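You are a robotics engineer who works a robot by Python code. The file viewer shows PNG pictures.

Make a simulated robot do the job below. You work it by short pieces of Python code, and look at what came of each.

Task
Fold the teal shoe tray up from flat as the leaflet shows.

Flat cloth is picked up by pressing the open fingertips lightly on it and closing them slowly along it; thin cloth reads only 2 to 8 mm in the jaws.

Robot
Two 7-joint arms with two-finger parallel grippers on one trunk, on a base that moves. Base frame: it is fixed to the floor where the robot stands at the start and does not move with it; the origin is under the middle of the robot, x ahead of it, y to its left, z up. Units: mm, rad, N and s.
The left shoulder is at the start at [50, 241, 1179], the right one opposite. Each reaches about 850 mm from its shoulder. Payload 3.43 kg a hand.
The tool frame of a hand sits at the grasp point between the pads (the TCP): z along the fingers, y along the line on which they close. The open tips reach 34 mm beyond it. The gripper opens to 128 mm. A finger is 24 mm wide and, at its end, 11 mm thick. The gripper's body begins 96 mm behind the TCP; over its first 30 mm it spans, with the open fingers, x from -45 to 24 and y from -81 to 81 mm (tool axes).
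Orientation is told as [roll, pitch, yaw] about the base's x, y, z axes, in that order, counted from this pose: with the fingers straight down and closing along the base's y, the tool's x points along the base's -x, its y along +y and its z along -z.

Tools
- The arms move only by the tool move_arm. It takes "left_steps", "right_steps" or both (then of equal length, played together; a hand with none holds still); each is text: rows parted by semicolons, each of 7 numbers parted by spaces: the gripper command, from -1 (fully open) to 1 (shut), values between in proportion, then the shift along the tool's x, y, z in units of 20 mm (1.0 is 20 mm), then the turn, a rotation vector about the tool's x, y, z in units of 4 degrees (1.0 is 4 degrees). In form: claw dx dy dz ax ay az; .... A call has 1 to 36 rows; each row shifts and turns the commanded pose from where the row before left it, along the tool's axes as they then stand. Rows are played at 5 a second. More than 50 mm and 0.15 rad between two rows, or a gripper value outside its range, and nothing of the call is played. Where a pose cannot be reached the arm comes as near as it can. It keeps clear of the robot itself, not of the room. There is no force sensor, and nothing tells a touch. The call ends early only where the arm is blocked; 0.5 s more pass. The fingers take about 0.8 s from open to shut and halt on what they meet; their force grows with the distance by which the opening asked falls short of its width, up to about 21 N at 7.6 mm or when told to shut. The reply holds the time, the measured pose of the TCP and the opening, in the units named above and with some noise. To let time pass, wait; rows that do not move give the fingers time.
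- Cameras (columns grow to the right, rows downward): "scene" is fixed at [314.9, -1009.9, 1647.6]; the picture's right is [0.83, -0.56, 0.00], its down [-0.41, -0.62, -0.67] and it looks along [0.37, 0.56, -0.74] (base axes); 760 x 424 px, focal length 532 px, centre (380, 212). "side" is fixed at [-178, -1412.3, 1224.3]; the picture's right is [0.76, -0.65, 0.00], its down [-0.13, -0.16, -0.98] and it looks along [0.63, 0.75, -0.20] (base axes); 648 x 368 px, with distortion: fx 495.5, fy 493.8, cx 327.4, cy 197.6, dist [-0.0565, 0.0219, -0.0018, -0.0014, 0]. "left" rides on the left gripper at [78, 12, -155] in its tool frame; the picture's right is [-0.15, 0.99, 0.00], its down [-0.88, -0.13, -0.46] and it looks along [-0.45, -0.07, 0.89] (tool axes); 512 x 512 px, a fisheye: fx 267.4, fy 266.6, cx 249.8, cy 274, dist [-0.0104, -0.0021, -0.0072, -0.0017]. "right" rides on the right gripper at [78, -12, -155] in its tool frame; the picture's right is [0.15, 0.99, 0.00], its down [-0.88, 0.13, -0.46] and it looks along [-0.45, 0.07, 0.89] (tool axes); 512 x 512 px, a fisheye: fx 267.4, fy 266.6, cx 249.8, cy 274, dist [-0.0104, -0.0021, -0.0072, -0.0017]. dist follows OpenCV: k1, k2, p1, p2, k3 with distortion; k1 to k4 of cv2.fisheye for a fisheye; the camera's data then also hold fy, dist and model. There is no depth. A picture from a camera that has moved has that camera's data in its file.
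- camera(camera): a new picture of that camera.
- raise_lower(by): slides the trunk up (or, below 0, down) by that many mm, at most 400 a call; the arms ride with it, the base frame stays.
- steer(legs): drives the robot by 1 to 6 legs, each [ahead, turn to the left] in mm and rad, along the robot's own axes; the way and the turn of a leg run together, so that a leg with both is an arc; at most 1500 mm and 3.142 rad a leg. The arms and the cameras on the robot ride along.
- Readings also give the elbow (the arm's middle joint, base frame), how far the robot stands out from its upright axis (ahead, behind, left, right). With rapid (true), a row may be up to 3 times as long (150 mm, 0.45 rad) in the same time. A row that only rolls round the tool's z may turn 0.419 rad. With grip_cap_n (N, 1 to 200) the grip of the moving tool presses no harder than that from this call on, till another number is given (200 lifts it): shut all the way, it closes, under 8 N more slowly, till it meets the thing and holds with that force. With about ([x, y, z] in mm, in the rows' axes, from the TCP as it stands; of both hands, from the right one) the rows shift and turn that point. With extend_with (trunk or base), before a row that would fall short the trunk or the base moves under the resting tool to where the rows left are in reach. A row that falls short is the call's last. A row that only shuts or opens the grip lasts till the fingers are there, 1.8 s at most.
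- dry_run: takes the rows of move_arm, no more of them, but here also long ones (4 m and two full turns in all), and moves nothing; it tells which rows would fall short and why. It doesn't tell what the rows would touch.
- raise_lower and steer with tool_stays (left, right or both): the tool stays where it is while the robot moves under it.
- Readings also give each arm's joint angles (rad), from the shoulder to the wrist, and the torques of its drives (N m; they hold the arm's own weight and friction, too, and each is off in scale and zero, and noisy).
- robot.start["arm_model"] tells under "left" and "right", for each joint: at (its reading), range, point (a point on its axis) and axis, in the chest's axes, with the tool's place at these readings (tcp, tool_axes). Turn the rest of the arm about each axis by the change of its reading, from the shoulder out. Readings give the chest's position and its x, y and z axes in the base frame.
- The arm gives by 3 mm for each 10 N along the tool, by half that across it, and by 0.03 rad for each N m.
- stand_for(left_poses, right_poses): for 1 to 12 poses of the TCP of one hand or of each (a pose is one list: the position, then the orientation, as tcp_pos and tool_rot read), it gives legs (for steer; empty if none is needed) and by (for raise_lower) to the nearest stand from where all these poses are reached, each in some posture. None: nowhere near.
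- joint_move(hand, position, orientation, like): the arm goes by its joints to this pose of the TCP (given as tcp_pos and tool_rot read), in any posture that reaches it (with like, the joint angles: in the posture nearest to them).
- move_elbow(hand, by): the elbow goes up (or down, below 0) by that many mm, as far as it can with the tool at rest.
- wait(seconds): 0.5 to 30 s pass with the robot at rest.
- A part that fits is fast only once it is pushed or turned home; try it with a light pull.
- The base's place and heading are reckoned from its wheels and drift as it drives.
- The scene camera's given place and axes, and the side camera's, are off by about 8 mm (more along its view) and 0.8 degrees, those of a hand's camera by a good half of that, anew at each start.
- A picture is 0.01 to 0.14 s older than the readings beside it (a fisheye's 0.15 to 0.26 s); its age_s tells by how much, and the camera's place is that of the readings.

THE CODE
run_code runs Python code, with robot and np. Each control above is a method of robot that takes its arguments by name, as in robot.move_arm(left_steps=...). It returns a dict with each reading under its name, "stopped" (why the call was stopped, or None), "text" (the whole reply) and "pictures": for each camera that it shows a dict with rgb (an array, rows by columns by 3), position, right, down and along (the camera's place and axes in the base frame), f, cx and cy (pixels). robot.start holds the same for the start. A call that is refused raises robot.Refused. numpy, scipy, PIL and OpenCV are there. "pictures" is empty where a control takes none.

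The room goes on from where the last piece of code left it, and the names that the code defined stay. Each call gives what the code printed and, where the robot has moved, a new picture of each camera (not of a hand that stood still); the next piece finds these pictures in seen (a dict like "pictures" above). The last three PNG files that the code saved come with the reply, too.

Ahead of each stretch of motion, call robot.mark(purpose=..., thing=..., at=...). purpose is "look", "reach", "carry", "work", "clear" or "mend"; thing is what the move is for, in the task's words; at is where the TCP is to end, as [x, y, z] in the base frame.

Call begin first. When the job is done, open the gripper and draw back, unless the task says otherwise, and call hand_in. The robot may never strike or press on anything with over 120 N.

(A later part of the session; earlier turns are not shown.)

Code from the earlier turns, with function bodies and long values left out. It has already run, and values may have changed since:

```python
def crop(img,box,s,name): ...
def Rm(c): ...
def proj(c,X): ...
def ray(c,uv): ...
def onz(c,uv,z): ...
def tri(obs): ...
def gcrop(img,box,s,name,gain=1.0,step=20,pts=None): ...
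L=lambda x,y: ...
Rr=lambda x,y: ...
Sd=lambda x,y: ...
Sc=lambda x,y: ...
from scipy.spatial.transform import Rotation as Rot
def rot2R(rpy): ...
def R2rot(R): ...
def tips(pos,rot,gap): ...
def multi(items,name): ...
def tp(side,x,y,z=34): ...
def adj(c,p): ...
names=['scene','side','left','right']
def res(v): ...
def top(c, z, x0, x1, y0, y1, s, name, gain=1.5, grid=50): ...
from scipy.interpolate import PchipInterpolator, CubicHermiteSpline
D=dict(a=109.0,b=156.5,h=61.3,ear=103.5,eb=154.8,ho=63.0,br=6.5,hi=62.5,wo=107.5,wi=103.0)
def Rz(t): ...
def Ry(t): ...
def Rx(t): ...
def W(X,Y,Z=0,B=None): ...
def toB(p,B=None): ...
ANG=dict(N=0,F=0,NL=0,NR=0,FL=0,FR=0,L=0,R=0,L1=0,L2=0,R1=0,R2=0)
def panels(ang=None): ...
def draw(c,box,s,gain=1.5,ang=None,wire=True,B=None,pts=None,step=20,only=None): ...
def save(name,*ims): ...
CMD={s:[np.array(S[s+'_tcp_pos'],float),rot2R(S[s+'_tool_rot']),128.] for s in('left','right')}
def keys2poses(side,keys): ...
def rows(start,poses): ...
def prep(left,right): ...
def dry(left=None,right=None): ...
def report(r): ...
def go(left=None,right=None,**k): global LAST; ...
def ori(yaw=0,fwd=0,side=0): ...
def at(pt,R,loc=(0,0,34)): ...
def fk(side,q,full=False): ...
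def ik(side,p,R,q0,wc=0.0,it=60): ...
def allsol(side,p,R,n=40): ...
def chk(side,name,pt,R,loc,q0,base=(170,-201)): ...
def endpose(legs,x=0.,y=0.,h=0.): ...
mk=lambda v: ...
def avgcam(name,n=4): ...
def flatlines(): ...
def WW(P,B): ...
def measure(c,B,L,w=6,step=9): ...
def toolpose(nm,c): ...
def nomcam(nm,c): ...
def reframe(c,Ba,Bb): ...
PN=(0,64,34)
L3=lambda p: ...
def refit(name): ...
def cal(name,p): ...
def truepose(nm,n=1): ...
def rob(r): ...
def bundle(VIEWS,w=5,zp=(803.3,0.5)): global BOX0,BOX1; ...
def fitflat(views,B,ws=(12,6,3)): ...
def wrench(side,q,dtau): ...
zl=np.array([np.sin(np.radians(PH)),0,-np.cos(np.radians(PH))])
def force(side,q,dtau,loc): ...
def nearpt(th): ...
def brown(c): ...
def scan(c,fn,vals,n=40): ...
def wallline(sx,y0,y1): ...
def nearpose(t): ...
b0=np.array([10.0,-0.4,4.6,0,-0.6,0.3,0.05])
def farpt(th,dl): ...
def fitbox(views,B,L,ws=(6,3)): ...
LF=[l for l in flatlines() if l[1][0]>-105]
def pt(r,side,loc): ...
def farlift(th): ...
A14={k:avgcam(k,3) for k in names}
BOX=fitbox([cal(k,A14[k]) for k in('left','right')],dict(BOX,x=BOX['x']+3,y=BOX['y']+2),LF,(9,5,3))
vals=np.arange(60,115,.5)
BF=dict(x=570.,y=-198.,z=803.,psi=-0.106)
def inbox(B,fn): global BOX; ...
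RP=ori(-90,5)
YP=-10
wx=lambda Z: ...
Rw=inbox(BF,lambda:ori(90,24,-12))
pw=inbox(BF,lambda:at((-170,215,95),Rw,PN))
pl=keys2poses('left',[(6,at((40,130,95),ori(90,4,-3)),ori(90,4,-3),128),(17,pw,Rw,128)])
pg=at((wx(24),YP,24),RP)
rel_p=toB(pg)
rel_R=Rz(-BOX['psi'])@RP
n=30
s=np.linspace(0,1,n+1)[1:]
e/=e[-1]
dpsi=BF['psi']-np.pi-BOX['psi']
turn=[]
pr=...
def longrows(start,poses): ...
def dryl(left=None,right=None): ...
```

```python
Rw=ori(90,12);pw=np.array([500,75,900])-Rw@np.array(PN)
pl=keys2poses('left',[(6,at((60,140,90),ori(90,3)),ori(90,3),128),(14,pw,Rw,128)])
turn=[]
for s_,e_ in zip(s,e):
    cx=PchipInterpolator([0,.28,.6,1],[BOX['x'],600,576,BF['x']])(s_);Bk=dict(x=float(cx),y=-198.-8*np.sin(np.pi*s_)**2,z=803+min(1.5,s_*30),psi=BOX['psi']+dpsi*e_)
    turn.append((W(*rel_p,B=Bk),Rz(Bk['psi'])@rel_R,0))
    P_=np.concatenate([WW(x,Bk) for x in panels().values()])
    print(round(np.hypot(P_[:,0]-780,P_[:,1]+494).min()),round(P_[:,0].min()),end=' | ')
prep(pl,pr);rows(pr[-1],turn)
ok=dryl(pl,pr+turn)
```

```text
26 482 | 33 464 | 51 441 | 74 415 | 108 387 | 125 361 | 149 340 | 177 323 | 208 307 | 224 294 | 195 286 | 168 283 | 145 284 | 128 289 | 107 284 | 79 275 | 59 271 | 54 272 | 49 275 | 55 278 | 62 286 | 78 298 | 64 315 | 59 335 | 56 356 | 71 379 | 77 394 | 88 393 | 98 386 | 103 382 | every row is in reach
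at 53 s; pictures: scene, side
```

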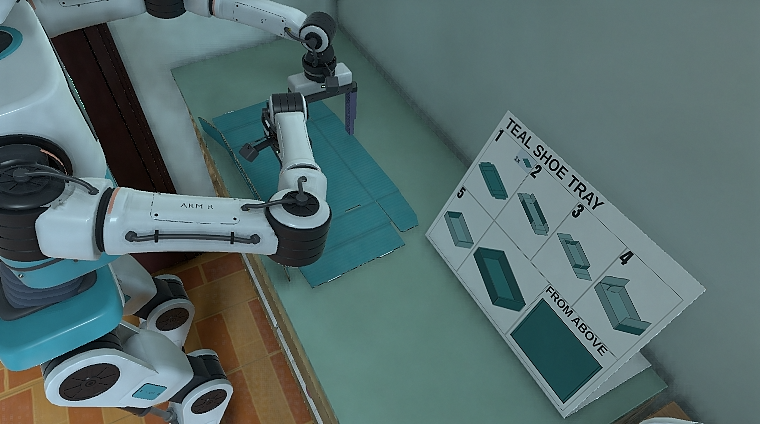

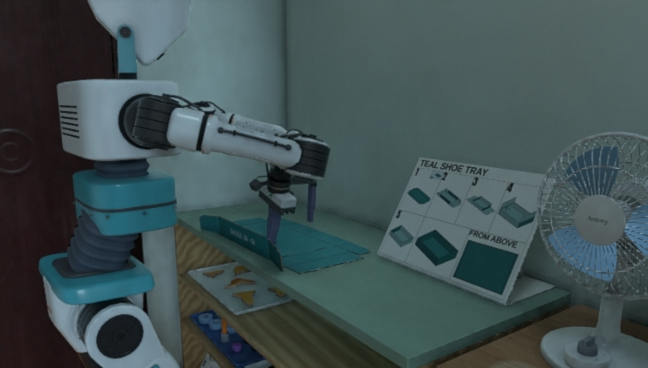

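```python
robot.mark(purpose='reach',thing='standing long wall of the teal shoe tray',at=L3(pr[-1][0]))
r=go(pl,pr+[(pr[-1][0],RP,0)])
A15={k:avgcam(k,2) for k in ('right','scene')}
save('a.png',draw(cal('right',A15['right']),(0,0,512,380),2.5))
```

```text
left tcp [555.   70.7 946. ] rot [-0.209, -0.001, 1.508] gap 128.0 | err [-0.4 -0.7 -0.6] [0.001 0.    0.001] | tip(box) [-104.2  262.4  109.7]
    q [1.951, 1.21, -1.997, 2.306, -1.7, 1.325, -0.517] tau [8.09, -2.34, 5.16, -0.56, -0.07, -0.16, -0.01] elbow [349.5, 328.3, 1217.3]
right tcp [ 534.5 -199.2  860.2] rot [0.085, 0.0, -1.633] gap 2.2 | err [-0.3  1.8 -0.7] [0.    0.002 0.002] | tip(box) [-111.5   -8.3   23.3]
    q [1.34, 0.25, -1.614, 1.887, -1.901, 1.555, 0.124] tau [12.23, -0.62, 6.6, 1.18, 0.02, 0.09, -0.01] elbow [510.5, -495.9, 1108.7]
t 58.7 stopped None chest [170.3, -195.0, 1179.4]
at 59 s; pictures: scene, right, left, side, a.png
```

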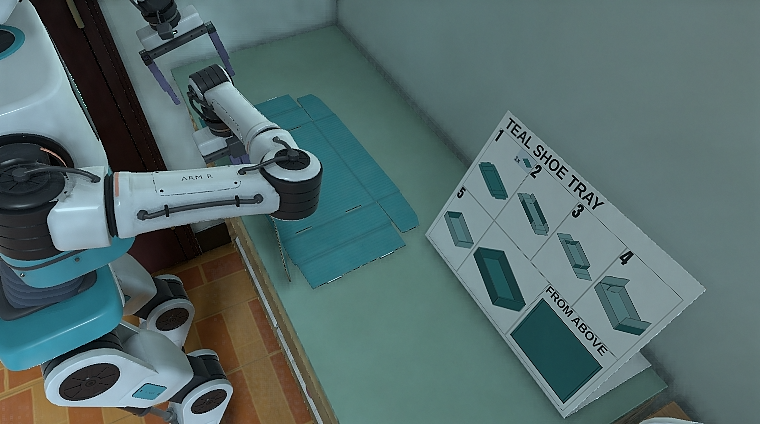

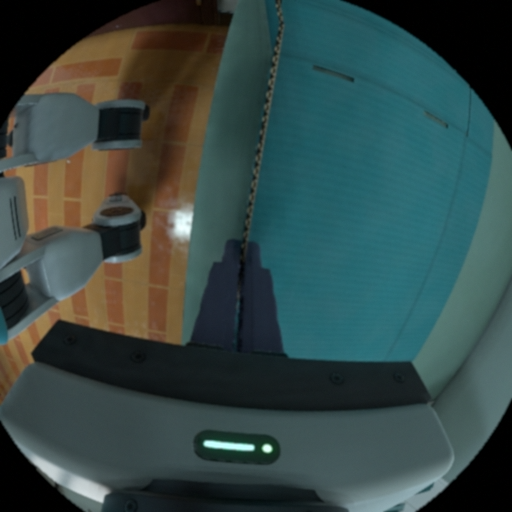

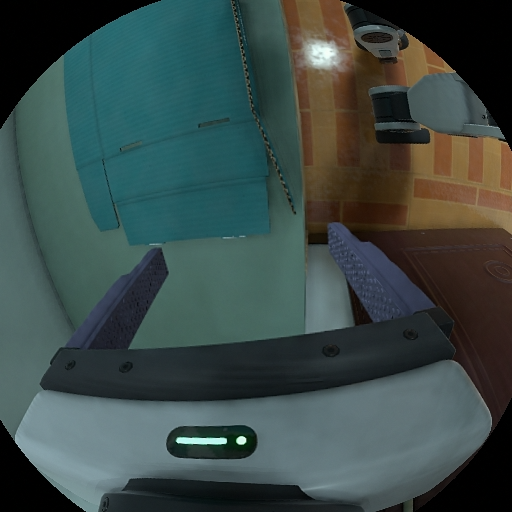

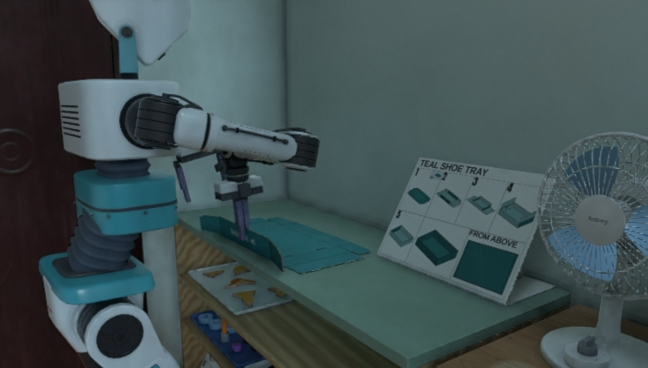

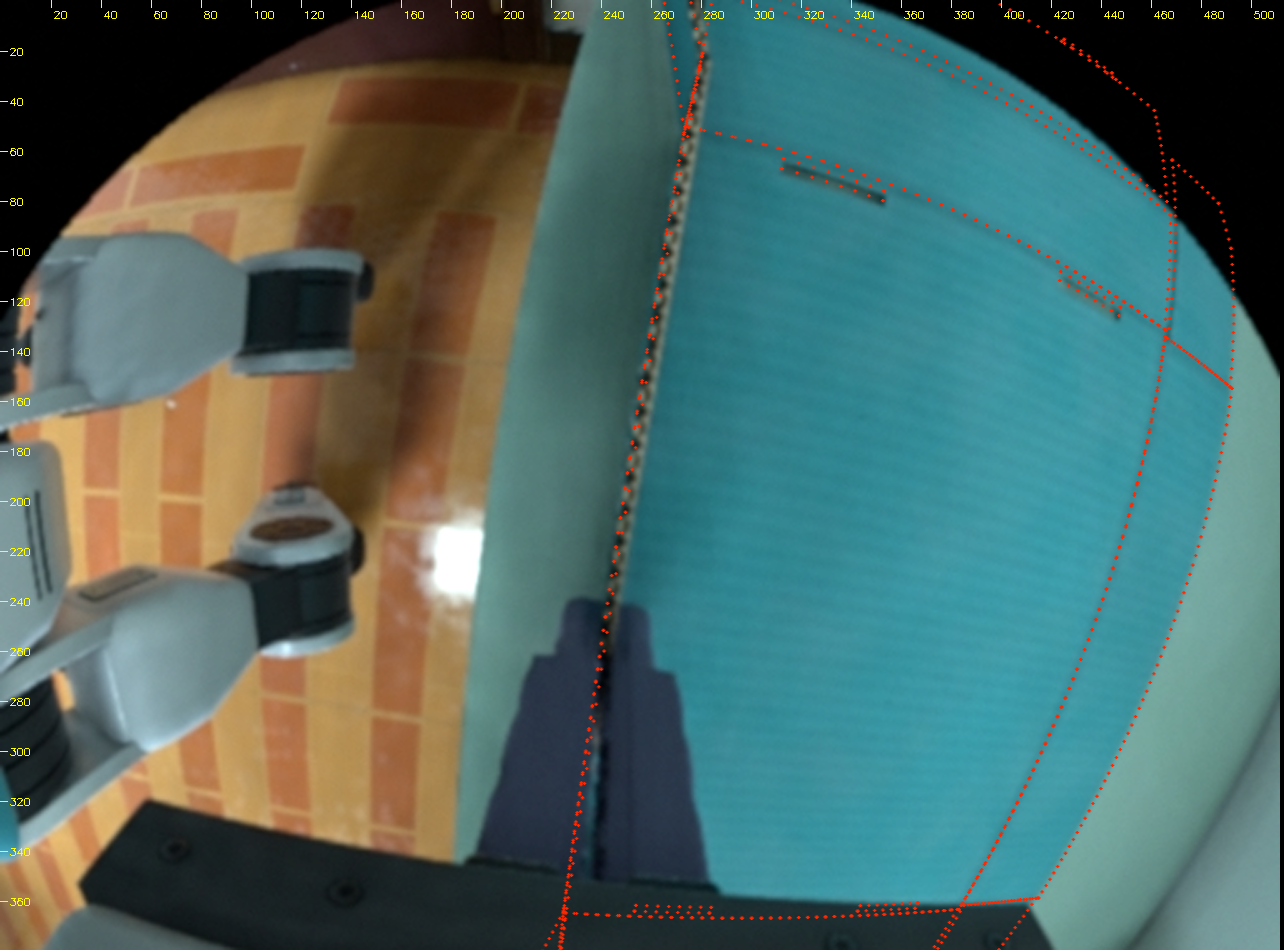

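```python
robot.mark(purpose='carry',thing='teal shoe tray',at=L3(turn[-1][0]))
r=go(None,turn)
BOX=dict(BF);ANG.update(N=0,NL=0,NR=0,F=84.5,FL=-14,FR=-14)
A16={k:avgcam(k,3) for k in names}
LN=[l for l in flatlines() if l[1][0]<105]
for k in('left','right','scene'): fitbox([cal(k,A16[k])],BOX,LN,(9,5,3))
save('a.png',draw(cal('left',A16['left']),(0,0,512,400),1.6,step=50),draw(cal('right',A16['right']),(0,0,512,400),1.6,step=50))
```

```text
left tcp [555.   70.6 945.9] rot [-0.209, -0.001, 1.508] gap 128.0 | err [-0.4 -0.8 -0.7] [0.001 0.    0.001] | tip(box) [-104.2  262.3  109.6]
    q [1.951, 1.21, -1.997, 2.306, -1.7, 1.325, -0.518] tau [7.74, -3.24, 5.22, -0.63, -0.11, -0.17, 0.07] elbow [348.1, 327.3, 1214.6]
right tcp [ 683.4 -200.4  862.4] rot [0.086, -0.002, 1.461] gap 2.2 | err [-1.  -0.3  0. ] [ 0.002 -0.001 -0.004] | tip(box) [31.3  0.3 25.5]
    q [1.227, 0.028, -1.243, 1.052, -1.951, 1.702, 2.616] tau [15.62, -1.96, 5.27, 2.14, 0.15, 0.26, -0.03] elbow [511.8, -431.1, 1081.6]
t 64.9 stopped None chest [170.3, -195.1, 1179.4]
[56] {'x': 569.7653, 'y': -197.0563, 'z': 803.0, 'psi': -0.0864} 0.27
[76] {'x': 570.4629, 'y': -199.2485, 'z': 803.0, 'psi': -0.1082} 0.26
[80] {'x': 567.7437, 'y': -199.8188, 'z': 803.0, 'psi': -0.1006} 0.26
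at 65 s; pictures: scene, right, side, a.png
```

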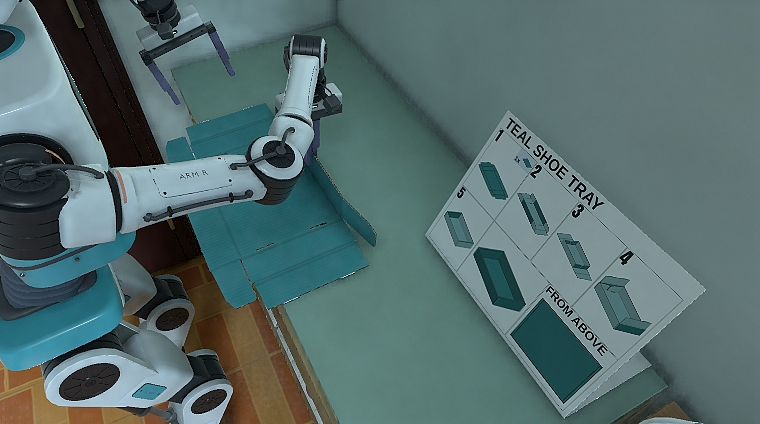

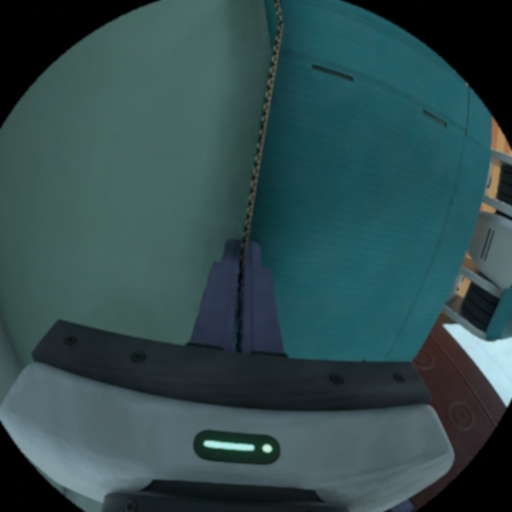

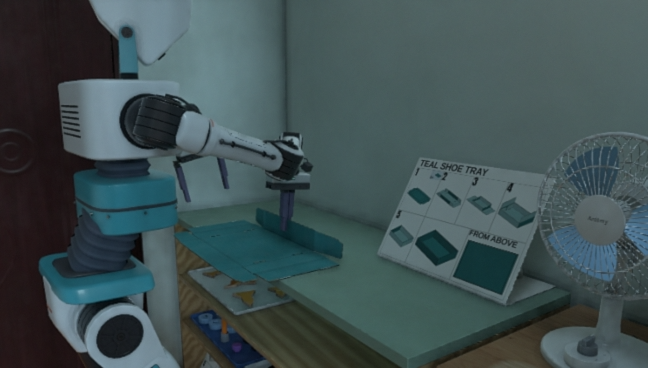

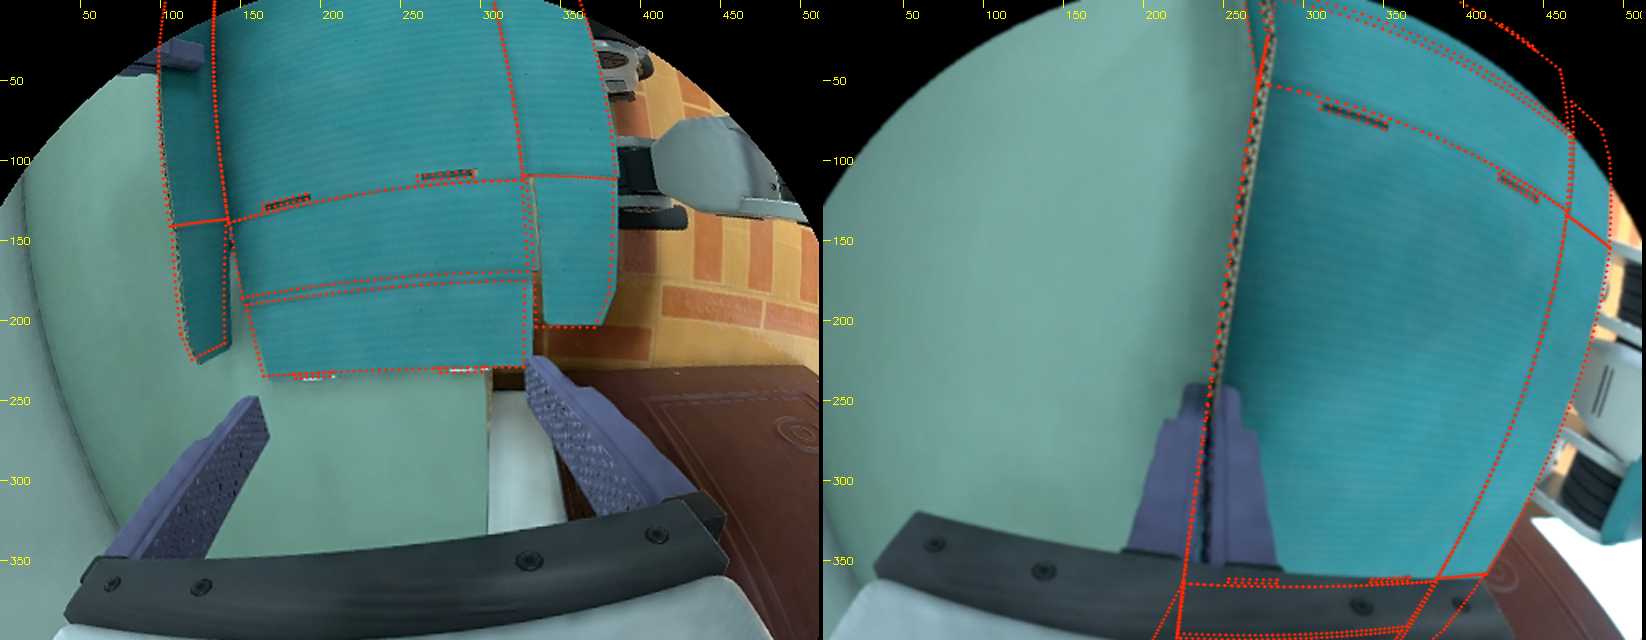

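```python
p,R,g=CMD['right']
pr=[(p-[0,0,1.5],R,26)]; CMDs=list(CMD['right']); CMD['right']=list(pr[0])
pr+=keys2poses('right',[(4,p-56*R[:,2],R,26)]);CMD['right']=CMDs
robot.mark(purpose='clear',thing='standing long wall of the teal shoe tray',at=L3(pr[-1][0]))
r_a=go(None,pr)
robot.mark(purpose='reach',thing='second long wall of the teal shoe tray',at=[475,70,946])
r_b=robot.steer(legs=[[-80,0]]);print(r_b['text'])
```

```text
left tcp [555.1  70.6 945.9] rot [-0.209, -0.001, 1.508] gap 128.0 | err [-0.3 -0.8 -0.7] [0.001 0.    0.001] | tip(box) [-36.2 265.9 109.6]
    q [1.951, 1.21, -1.997, 2.306, -1.7, 1.325, -0.517] tau [7.59, -2.66, 5.15, -0.65, -0.13, -0.2, 0.04] elbow [348.5, 326.5, 1217.6]
right tcp [ 688.7 -199.   917.3] rot [0.086, -0.002, 1.461] gap 26.0 | err [-0.5  1.6 -0.9] [ 0.002 -0.001 -0.004] | tip(box) [115.2  11.6  80.4]
    q [1.316, 0.019, -1.201, 1.054, -1.901, 1.789, 2.628] tau [15.29, -0.58, 5.12, 2.12, 0.1, 0.16, -0.01] elbow [518.3, -431.5, 1105.1]
t 66.5 stopped None chest [170.3, -195.0, 1179.4]
time: 67.9
left_tcp_pos: [476.6, 71.4, 947.3]
left_tool_rot: [-0.209, -0.001, 1.508]
left_finger_gap: 128.0
left_joint angles: [1.951, 1.21, -1.997, 2.306, -1.7, 1.325, -0.517]
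left_joint torques: [7.56, -3.11, 5.17, -0.56, -0.19, -0.2, 0.06]
left_elbow: [271.3, 328.2, 1218.6]
right_tcp_pos: [609.8, -197.3, 916.8]
right_tool_rot: [0.086, -0.002, 1.461]
right_finger_gap: 26.0
right_joint angles: [1.316, 0.019, -1.201, 1.056, -1.901, 1.787, 2.628]
right_joint torques: [15.91, -1.4, 5.11, 2.31, 0.12, 0.15, 0.03]
right_elbow: [436.8, -428.6, 1107.8]
trunk travel left (down, up): [-350.0, 51.0]
robot x, y, heading: [88.1, -198.0, -0.018]
stands out: [598.0, 280.0, 590.0, 300.0]
chest position: [90.2, -193.4, 1178.4]
chest axes: [[0.9998, -0.0175, 0.0004], [0.0175, 0.9998, 0.0], [-0.0004, 0.0, 1.0]]
at 68 s; pictures: scene, right, left, side
```

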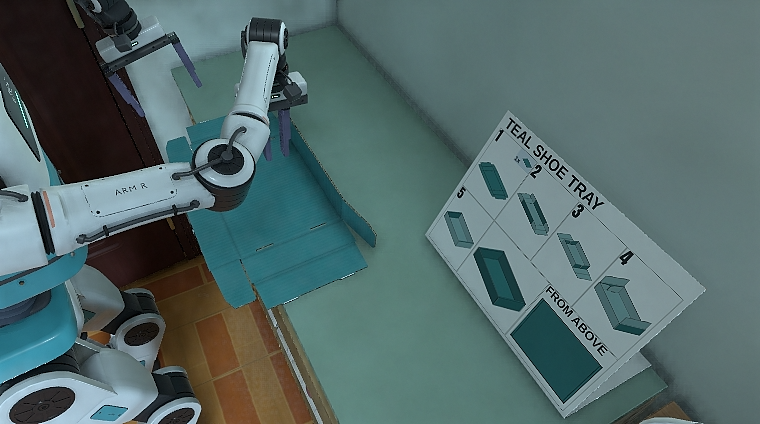

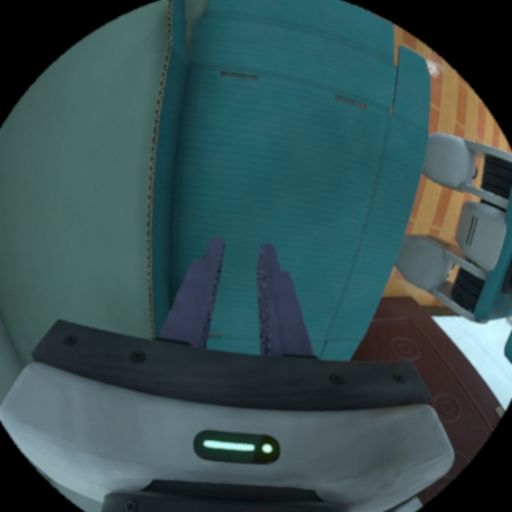

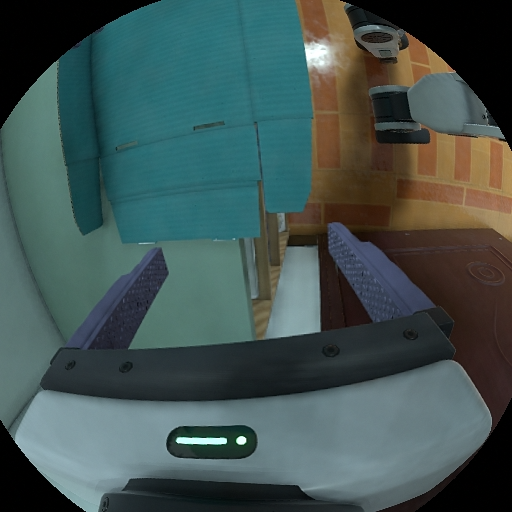

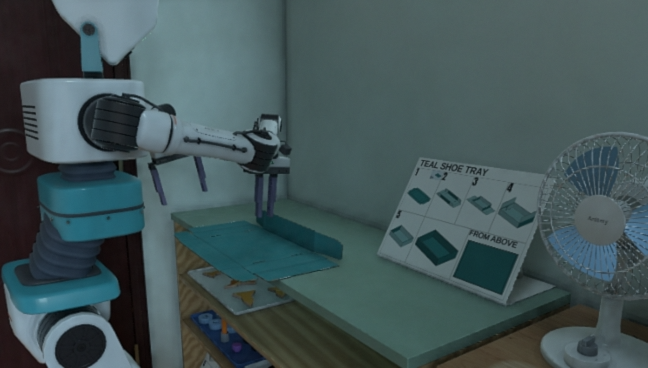

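```python
for s_ in('left','right'): CMD[s_][0]=CMD[s_][0]+[-79.3,1.4,0]
A17={k:avgcam(k,3) for k in names}
fl={k:fitbox([cal(k,A17[k])],BOX,LN,(9,5,3)) for k in('left','right','scene')}
BOX=fitbox([cal(k,A17[k]) for k in('left','right')],BOX,LN,(9,5,3))
print(scan(cal('right',A17['right']),wallline(1,-140,40),np.arange(60,115,.5)))
save('a.png',draw(cal('left',A17['left']),(40,0,340,280),3,step=50),draw(cal('right',A17['right']),(130,0,450,370),2.6,step=50))
```

```text
[59] {'x': 568.9065, 'y': -197.0792, 'z': 803.0, 'psi': -0.1072} 0.26
[94] {'x': 567.5336, 'y': -198.7615, 'z': 803.0, 'psi': -0.1088} 0.25
[68] {'x': 567.9037, 'y': -200.6576, 'z': 803.0, 'psi': -0.1116} 0.27
[59, 94] {'x': 568.1264, 'y': -197.8085, 'z': 803.0, 'psi': -0.1113} 0.49
(np.float64(84.5), 0.18)
at 68 s; pictures: a.png
```

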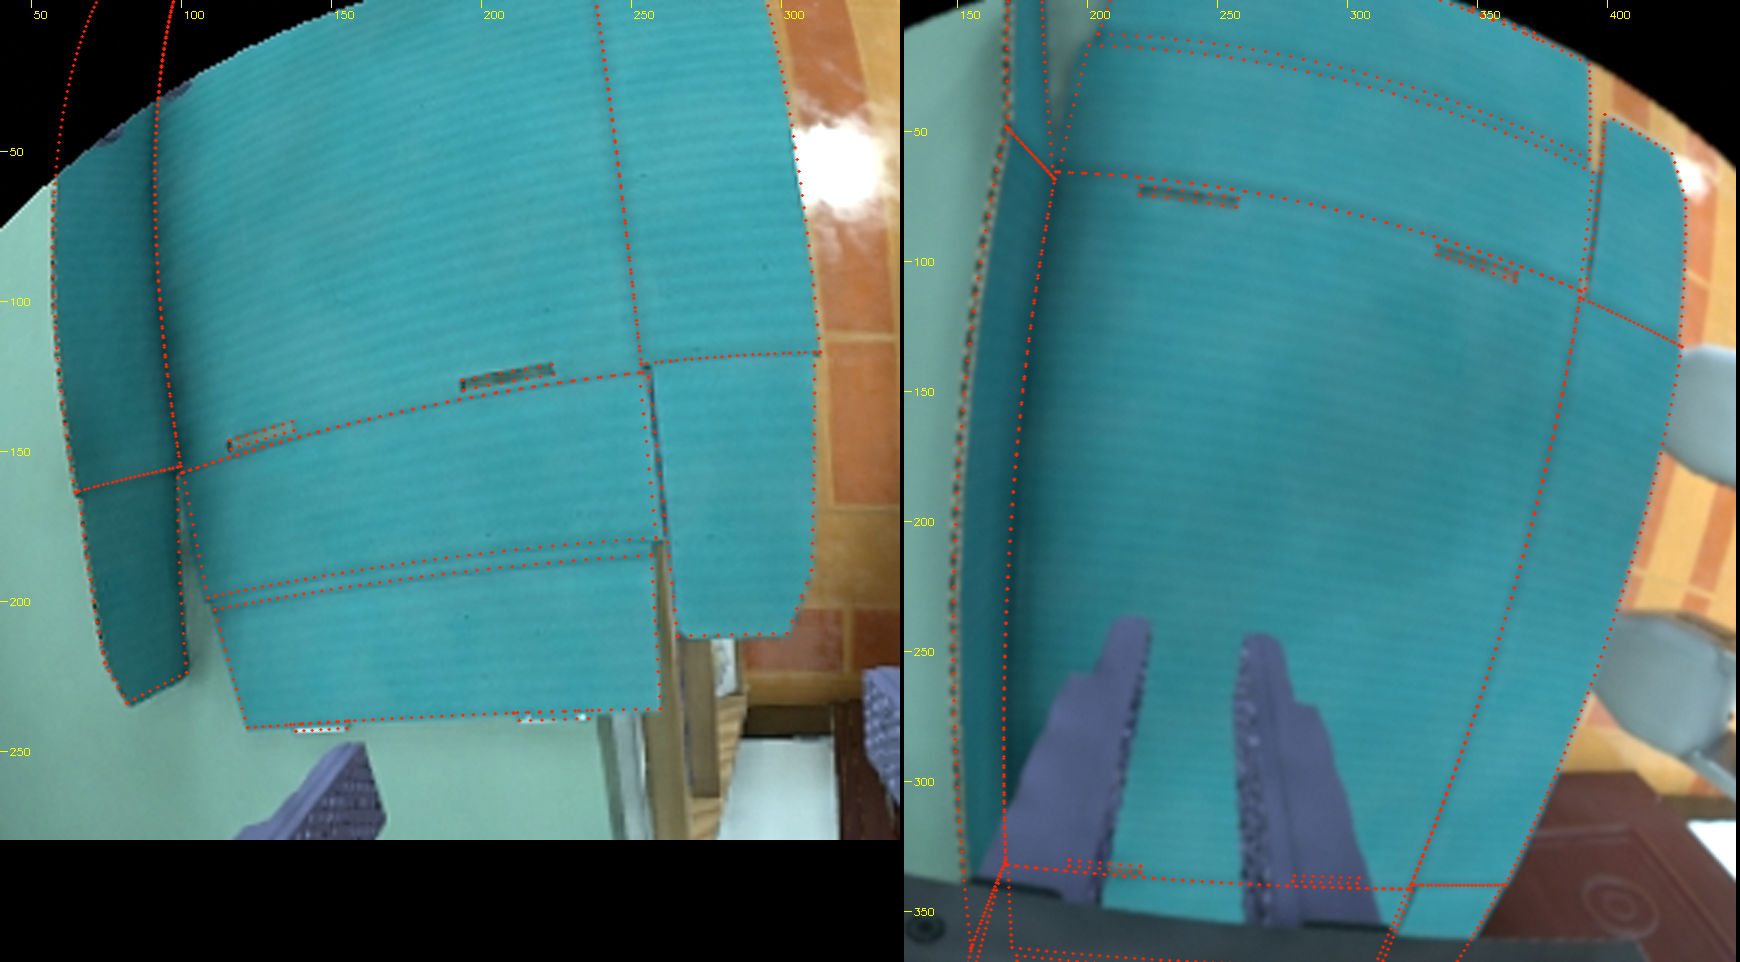

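```python
BOX.update(x=568.2,psi=-0.109)
PH=36.;RL=ori(90,PH);YA=72
def nearpt(th):
    t=np.radians(th); u=np.array([-np.cos(t),0,np.sin(t)]); n=np.array([np.sin(t),0,np.cos(t)])
    o=np.array([-D['a'],YA,-1.5])
    if th<=90-PH: return o+63.1*u-0.5*n+zl*np.interp(th,[0,20,90-PH],[27,26,13])
    return o+np.interp(th,[54,80],[50.1,53])*u-np.interp(th,[54,80],[.5,1.5])*n
RHo=ori(180)
pr=keys2poses('right',[(7,at((5,-20,45),ori(135,-2)),ori(135,-2),8),(13,at((-10,-40,8),RHo),RHo,0),(16,at((-10,-40,-9),RHo),RHo,0),(18,at((-10,-40,-17),RHo),RHo,0)])
pl=keys2poses('left',[(8,at((-192,120,35),ori(90,29),PN),ori(90,29),128),(13,at((-182,YA,-20),RL,PN),RL,128),(18,at((-158,YA,-32),RL,PN),RL,128)])
fold=[nearpose(t) for t in (0,5,12,20,28,36,45,54,63,72,82,92,102,112,122,131,139,147,153,158,160)]
prep(pl,pr)
if dryl(pl+fold,pr):
    robot.mark(purpose='reach',thing='second long wall of the teal shoe tray',at=L3(pl[-1][0]))
    r0=go(pl,pr)
    c={k:cal(k,avgcam(k,2)) for k in('left','right')}
    fitbox([c['left']],BOX,LN);fitbox([c['right']],BOX,LN)
    save('a.png',draw(c['left'],(0,0,512,400),1.6,step=50),draw(c['right'],(0,0,512,400),1.6,step=50))
```

```text
Traceback (most recent call last):
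  File "code44", line 13, in <module>
    prep(pl,pr)
    ~~~~^^^^^^^
  File "code8", line 78, in prep
    if ps: ps=list(ps)+[ps[-1]]*(n-len(ps));PP[s]=ps;kw[s+'_steps']=rows(CMD[s],ps)
                                                                    ~~~~^^^^^^^^^^^
  File "code8", line 72, in rows
    assert np.linalg.norm(d)<49.9 and np.linalg.norm(w)<0.1499,(len(out),np.linalg.norm(d),np.linalg.norm(w))
           ^^^^^^^^^^^^^^^^^^^^^^^^^^^^^^^^^^^^^^^^^^^^^^^^^^^
AssertionError: (8, np.float64(8.379093054268997), np.float64(0.16908409132946609))
at 68 s; pictures: none, as the robot has not moved
```

```python
pr=keys2poses('right',[(8,at((5,-20,45),ori(140,-2)),ori(140,-2),8),(15,at((-10,-40,8),RHo),RHo,0),(18,at((-10,-40,-9),RHo),RHo,0),(20,at((-10,-40,-17),RHo),RHo,0)])
pl=keys2poses('left',[(9,at((-192,120,35),ori(90,29),PN),ori(90,29),128),(15,at((-182,YA,-20),RL,PN),RL,128),(20,at((-158,YA,-32),RL,PN),RL,128)])
prep(pl,pr)
if dryl(pl+fold,pr):
    robot.mark(purpose='reach',thing='second long wall of the teal shoe tray',at=L3(pl[-1][0]))
    r0=go(pl,pr)
    c={k:cal(k,avgcam(k,2)) for k in('left','right')}
    fitbox([c['left']],BOX,LN);fitbox([c['right']],BOX,LN)
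    save('a.png',draw(c['left'],(0,0,512,400),1.6,step=50),draw(c['right'],(0,0,512,400),1.6,step=50))
```

```text
left hand would fall short: row 5, 6, 7, 8, 9, 10, 11, 12 (row 5: joint 4 at its end (1 is at the shoulder); short by 21.0 mm and 0.035 rad; another posture of the arm reaches the last pose; with extend_with the robot looks for a place from which the rows are in reach) [ 0  1  2  3  5  6  7  8  9 10 11 13 14 15 16 17 18 19 21 22 23 24 25 26
 27 29 30 31 32 33 34 35 37 38 39 40]
at 68 s; pictures: scene, side
```

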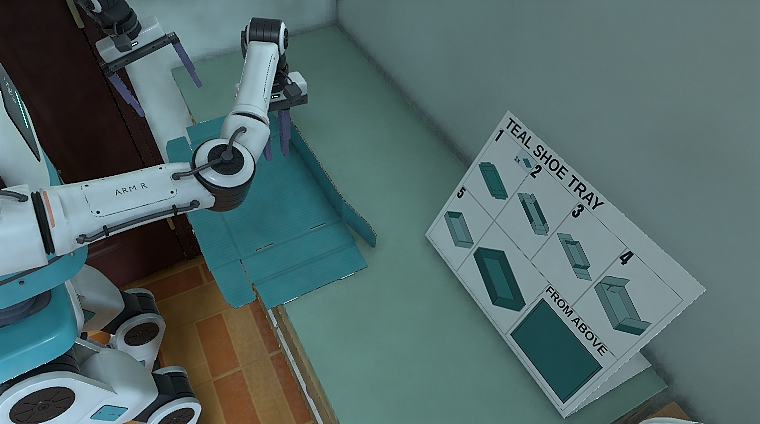

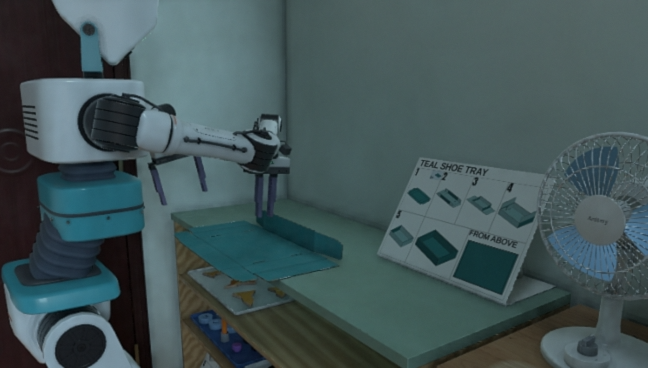

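```python
SH={'left':np.array([90+50-4,-194+241+1,1178.5])+[8,0,0],'right':np.array([90+50-4,-194-241-1,1178.5])}
def wd(side,ps): return [int(np.linalg.norm(p-236*R[:,2]-SH[side])) for p,R,g in ps]
pl=keys2poses('left',[(9,at((-180,110,28),ori(90,16),PN),ori(90,16),128),(15,at((-178,YA,-18),ori(90,29),PN),ori(90,29),128),(20,at((-158,YA,-32),RL,PN),RL,128)])
print(wd('left',pl+fold));print([toB(p+R@np.array(PN)).round().tolist() for p,R,g in pl[8:]])
prep(pl,pr)
if dryl(pl+fold,pr):
    robot.mark(purpose='reach',thing='second long wall of the teal shoe tray',at=L3(pl[-1][0]))
    r0=go(pl,pr)
    c={k:cal(k,avgcam(k,2)) for k in('left','right')}
    fitbox([c['left']],BOX,LN);fitbox([c['right']],BOX,LN)
    save('a.png',draw(c['left'],(0,0,512,400),1.6,step=50),draw(c['right'],(0,0,512,400),1.6,step=50))
```

```text
[281, 278, 275, 273, 272, 273, 275, 278, 279, 278, 275, 271, 268, 266, 264, 264, 265, 266, 268, 269, 266, 263, 259, 257, 253, 251, 251, 252, 255, 259, 266, 273, 281, 290, 298, 305, 313, 320, 325, 328, 330]
[[-180.0, 110.0, 28.0], [-181.0, 101.0, 20.0], [-181.0, 93.0, 11.0], [-181.0, 85.0, 2.0], [-181.0, 78.0, -6.0], [-180.0, 74.0, -13.0], [-178.0, 72.0, -18.0], [-175.0, 72.0, -22.0], [-170.0, 72.0, -25.0], [-165.0, 72.0, -28.0], [-161.0, 72.0, -31.0], [-158.0, 72.0, -32.0]]
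every row is in reach 
left tcp [ 451.1 -113.2  836.9] rot [-0.631, -0.003, 1.462] gap 128.0 | err [ 0.5 -0.7  0.8] [ 0.003 -0.003  0.   ] | tip(box) [-105.6   71.5    6.4]
    q [1.499, 0.414, -2.164, 2.358, -2.656, 1.491, 0.534] tau [9.91, 0.21, 4.44, 1.64, -0.43, 0.21, 0.01] elbow [434.7, 154.1, 1147.4]
right tcp [ 552.7 -235.8  836.8] rot [-0.001, 0.001, 3.028] gap 0.1 | err [-1.2  0.7 16.8] [ 0.001 -0.001 -0.005] | tip(box) [-11.2 -39.4  -0.2]
    q [1.211, 0.267, -1.422, 1.482, -1.92, 1.588, 1.281] tau [1.71, -0.4, -2.78, -1.71, -0.85, -2.12, -0.06] elbow [421.3, -504.5, 1072.7]
t 72.9 stopped None chest [86.4, -193.7, 1176.9]
[60] {'x': 570.2744, 'y': -196.9179, 'z': 803.0, 'psi': -0.1079} 0.25
[19] {'x': 477.1896, 'y': -187.8446, 'z': 803.0, 'psi': -0.1286} 0.4
at 73 s; pictures: scene, right, left, side, a.png
```

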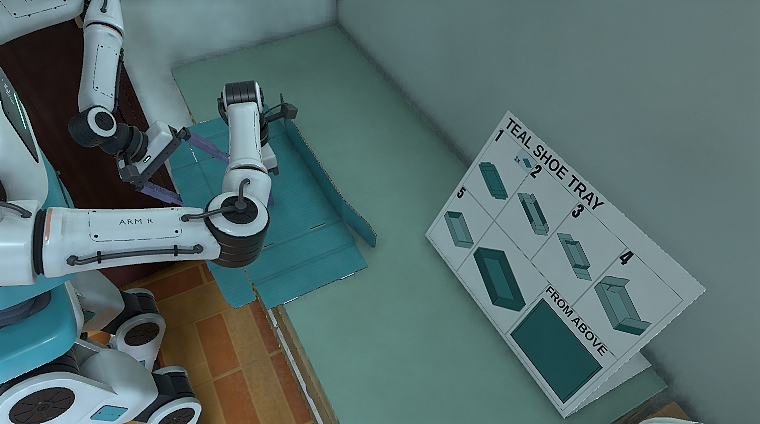

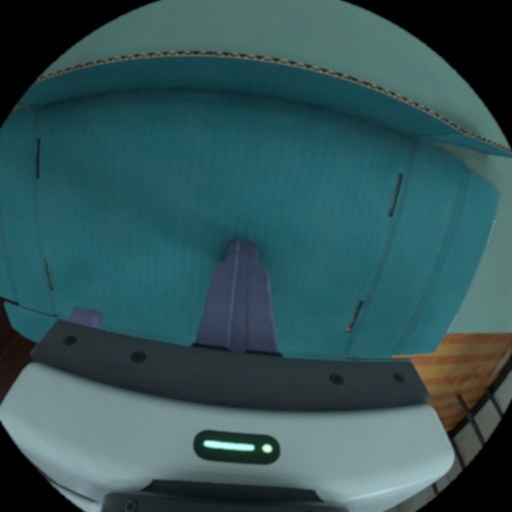

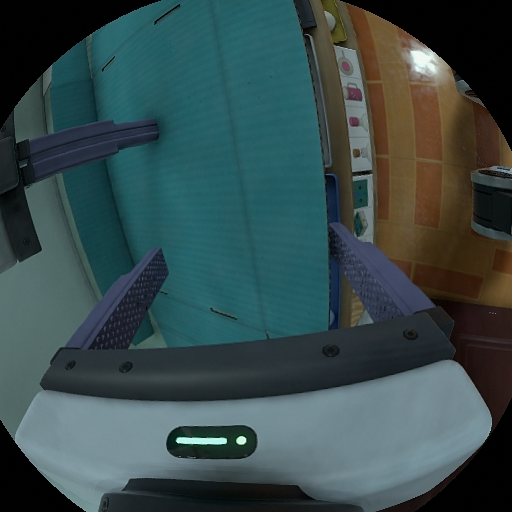

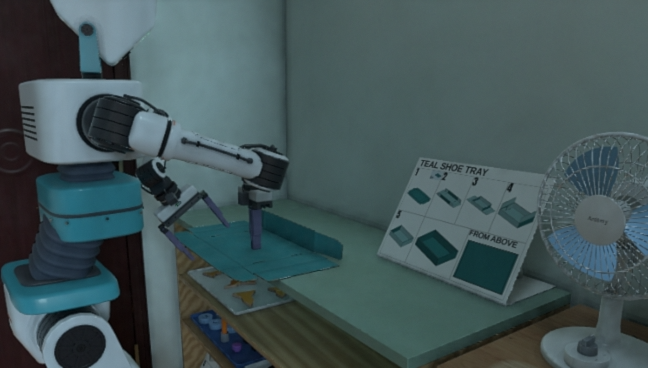

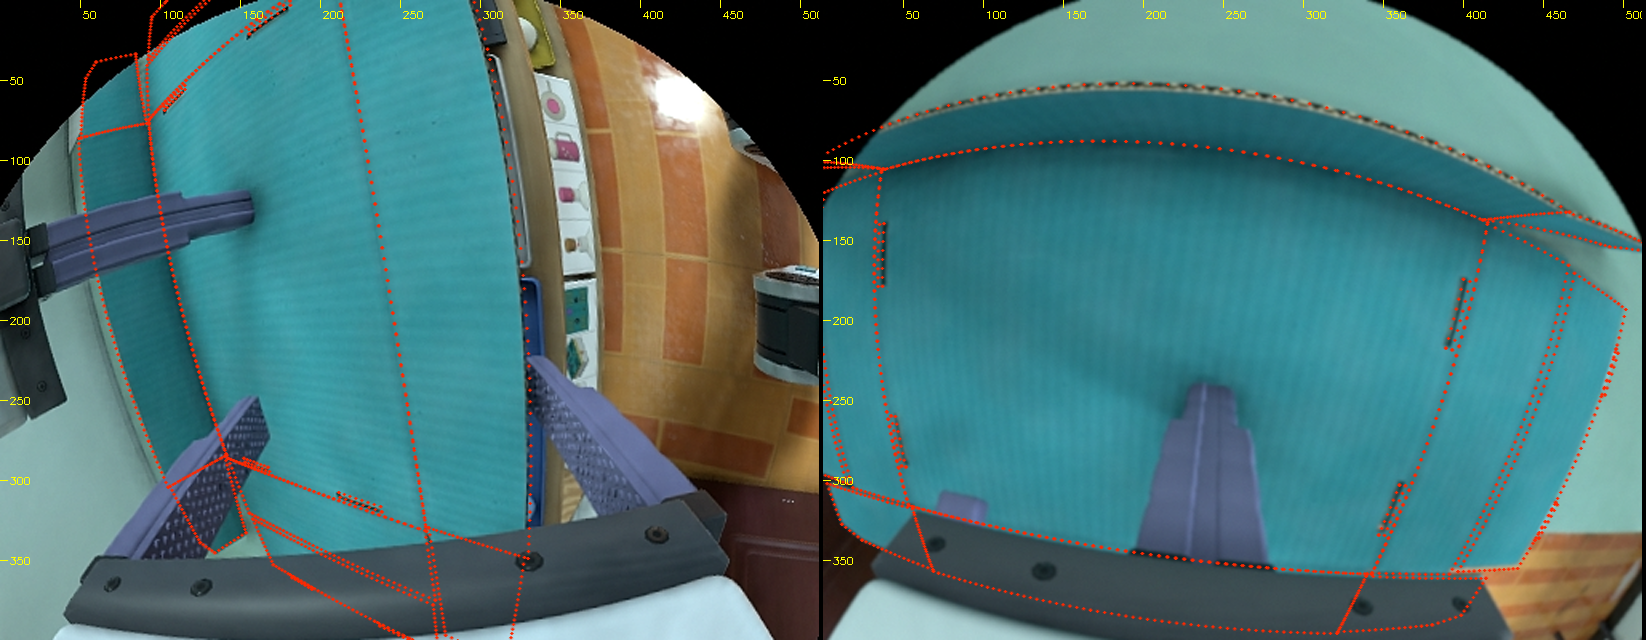

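```python
BOX.update(x=569.6,y=-197.5)
fold=[nearpose(t) for t in (0,5,12,20,28,36,45,54,63,72,82,92,102,112,122,131,139,147,153,158,160)]
robot.mark(purpose='work',thing='second long wall of the teal shoe tray',at=L3(fold[-1][0]))
r1=go(fold)
print(force('left',r1['left_joint angles'],np.array(r1['left_joint torques'])-b0,(0,73,34)))
rw=robot.wait(seconds=4)
c={k:cal(k,avgcam(k,1)) for k in('left','right','side')}
save('a.png',draw(c['left'],(0,0,512,400),1.6,step=50,ang=dict(ANG,N=150)),draw(c['right'],(0,0,512,400),1.6,step=50,ang=dict(ANG,N=150)))
```

```text
left tcp [ 551.5 -124.5  897.3] rot [-0.592, -0.004, 1.456] gap 128.0 | err [-5.8 -0.8  5.8] [ 0.008  0.036 -0.006] | tip(box) [-7.  70.6 66.1]
    q [1.689, 0.482, -1.998, 2.126, -2.302, 1.253, 0.187] tau [10.2, -0.86, 4.63, -4.03, -2.34, -0.57, 0.36] elbow [429.7, 169.8, 1204.1]
right tcp [ 556.4 -234.2  836.3] rot [-0.005, 0.011, 3.03] gap 0.1 | err [ 2.5  2.3 16.3] [ 0.004 -0.011 -0.003] | tip(box) [ -8.8 -37.7  -0.7]
    q [1.21, 0.267, -1.421, 1.478, -1.925, 1.58, 1.279] tau [0.79, -0.47, -3.27, -0.28, 0.61, -0.84, -0.04] elbow [421.3, -504.5, 1072.7]
t 77.6 stopped None chest [86.9, -194.4, 1177.4]
(array([-9.9,  5.3, 10.1]), array([ -4.4,   3. , -14.1]), array([ 0.47, -0.09, -0.12, -0.74,  0.1 , -0.05, -0.01]))
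at 82 s; pictures: scene, left, side, a.png
```

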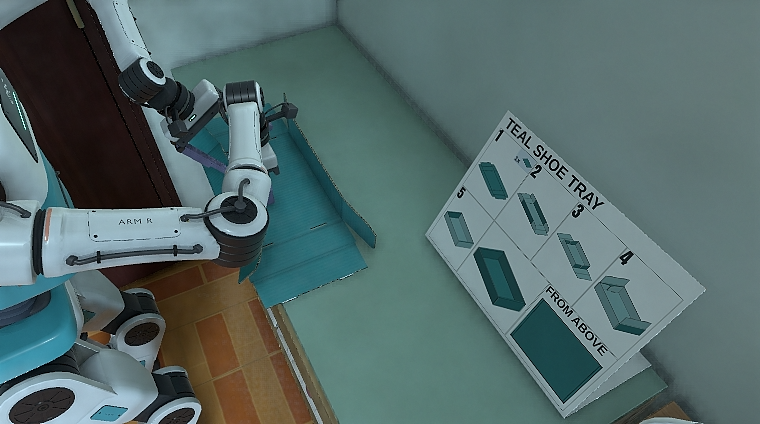

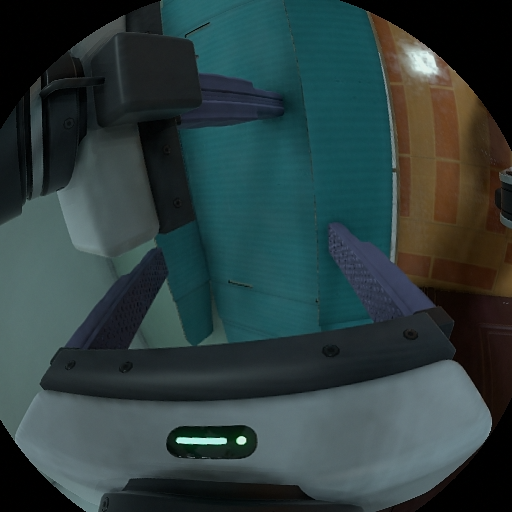

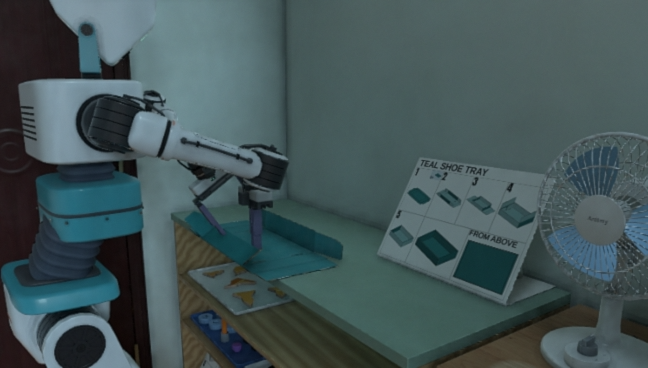

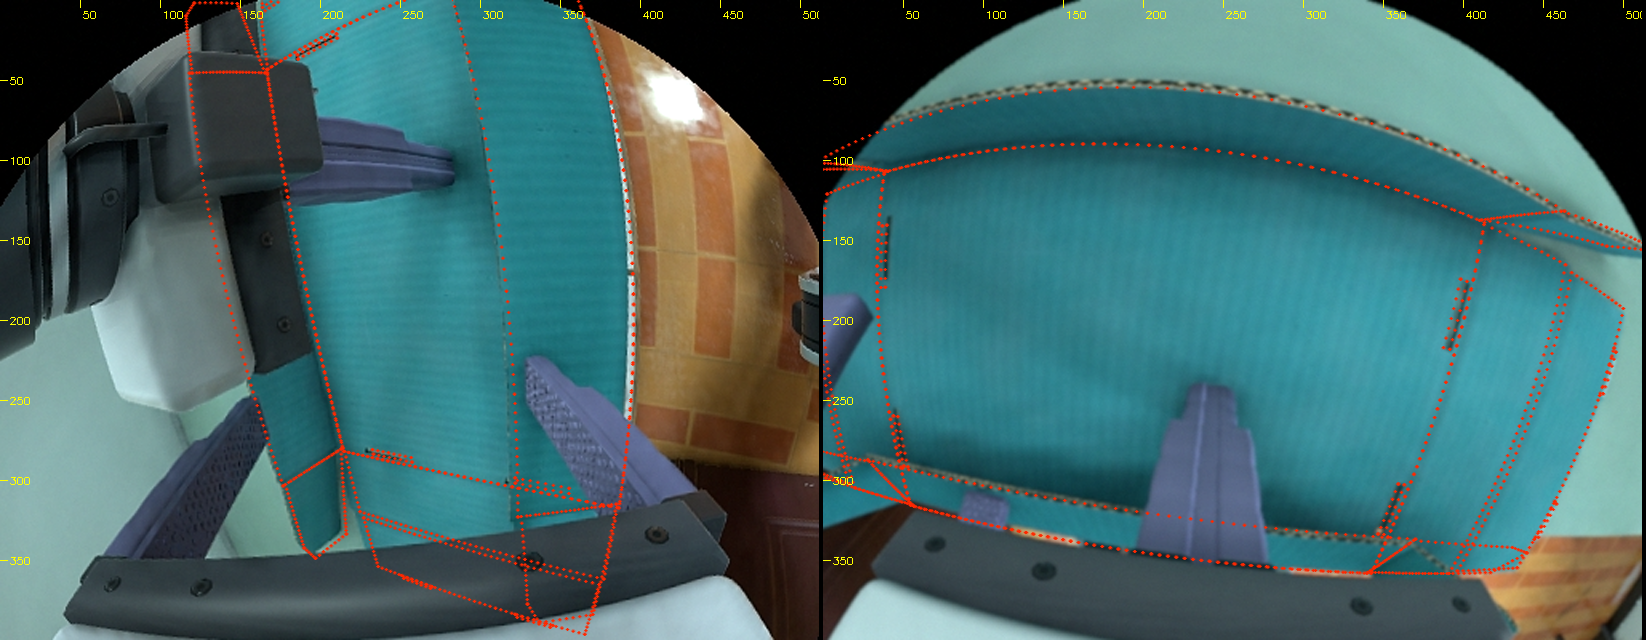

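```python
def earpose(sx,sy,phi,R,r=72,Z=30,extra=0):
    """closed fingers on the outer face of the ear of wall sx (-1 near) at end sy (+1 left)"""
    f=np.radians(phi);d=np.array([-sx*np.sin(f),sy*np.cos(f),0]);m=np.array([sx*np.cos(f),sy*np.sin(f),0])
    Rb=Rz(-BOX['psi'])@R;w=12*abs(m@Rb[:,0])+10.5*abs(m@Rb[:,1])+1.5+extra
    return (at(np.array([sx*(D['a']+3),sy*D['eb'],Z])+r*d+w*m,R),R,0)
rel=[nearpose(t) for t in (154,143,130,116,102,90,80)]
sv=list(CMD['left']);CMD['left']=list(rel[-1])
Re0=ori(62,3,-6)
tr=keys2poses('left',[(3,at((-132,92,80),ori(88,27),PN),ori(88,27),108),(10,at((-150,195,78),ori(70,8,-4)),ori(70,8,-4),5),(14,earpose(-1,1,-16,Re0,extra=9)[0],Re0,0)])
CMD['left']=sv
print([toB(p+R@np.array([0,-g/2-11,34])).round().tolist() for p,R,g in tr]);print(wd('left',tr))
phis=[-10,2,15,29,43,57,71,85,99,113,126,138,147,153,155]
Rear=lambda f:ori(np.interp(f,[-16,110],[62,0]),np.interp(f,[-16,110],[3,0]),np.interp(f,[-16,90],[-6,-10]))
e1=[earpose(-1,1,f,Rear(f)) for f in phis]
prep(rel+tr,None);rows(tr[-1],e1)
if dryl(rel+tr+e1):
    robot.mark(purpose='reach',thing='near left ear of the teal shoe tray',at=L3(tr[-1][0]))
    r=go(rel+tr)
    c={k:cal(k,avgcam(k,2)) for k in('left','right','side')}
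    print(scan(c['left'],wallline(-1,20,140),np.arange(60,115,.5)),scan(c['right'],wallline(-1,-140,-70),np.arange(60,115,.5)))
    ANG.update(N=85,NL=-14,NR=-14)
    save('a.png',draw(c['left'],(0,0,512,400),1.6,step=50),draw(c['right'],(0,0,512,400),1.6,step=50))
```

```text
[[-9.0, 75.0, 135.0], [-12.0, 81.0, 139.0], [-17.0, 87.0, 139.0], [-27.0, 97.0, 132.0], [-45.0, 111.0, 123.0], [-67.0, 128.0, 113.0], [-90.0, 146.0, 104.0], [-112.0, 164.0, 95.0], [-129.0, 180.0, 87.0], [-137.0, 191.0, 80.0], [-141.0, 198.0, 69.0], [-144.0, 204.0, 54.0], [-146.0, 209.0, 39.0], [-147.0, 211.0, 31.0]]
[266, 270, 275, 276, 273, 267, 262, 259, 260, 264, 271, 280, 288, 293]
every row is in reach 
left tcp [435.7  38.6 866.1] rot [-0.1, 0.065, 0.977] gap 0.1 | err [-0.2  0.1 -0.7] [-0.    -0.005  0.005] | tip(box) [-156.8  216.6   29.3]
    q [1.784, 1.127, -2.112, 2.271, -1.724, 1.129, -1.0] tau [8.18, -2.16, 4.92, 0.7, -0.01, -0.17, 0.08] elbow [297.5, 316.1, 1198.9]
right tcp [ 556.6 -234.1  836.3] rot [-0.006, 0.008, 3.031] gap 0.1 | err [ 2.7  2.4 16.3] [ 0.005 -0.009 -0.002] | tip(box) [ -8.7 -37.6  -0.7]
    q [1.211, 0.267, -1.421, 1.482, -1.923, 1.583, 1.279] tau [0.57, -0.36, -3.61, -0.93, 0.16, -0.98, -0.01] elbow [420.6, -503.9, 1076.4]
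t 86.4 stopped None chest [87.0, -193.9, 1177.9]
(np.float64(86.5), 0.48) (np.float64(65.0), -0.0)
at 86 s; pictures: scene, left, side, a.png
```

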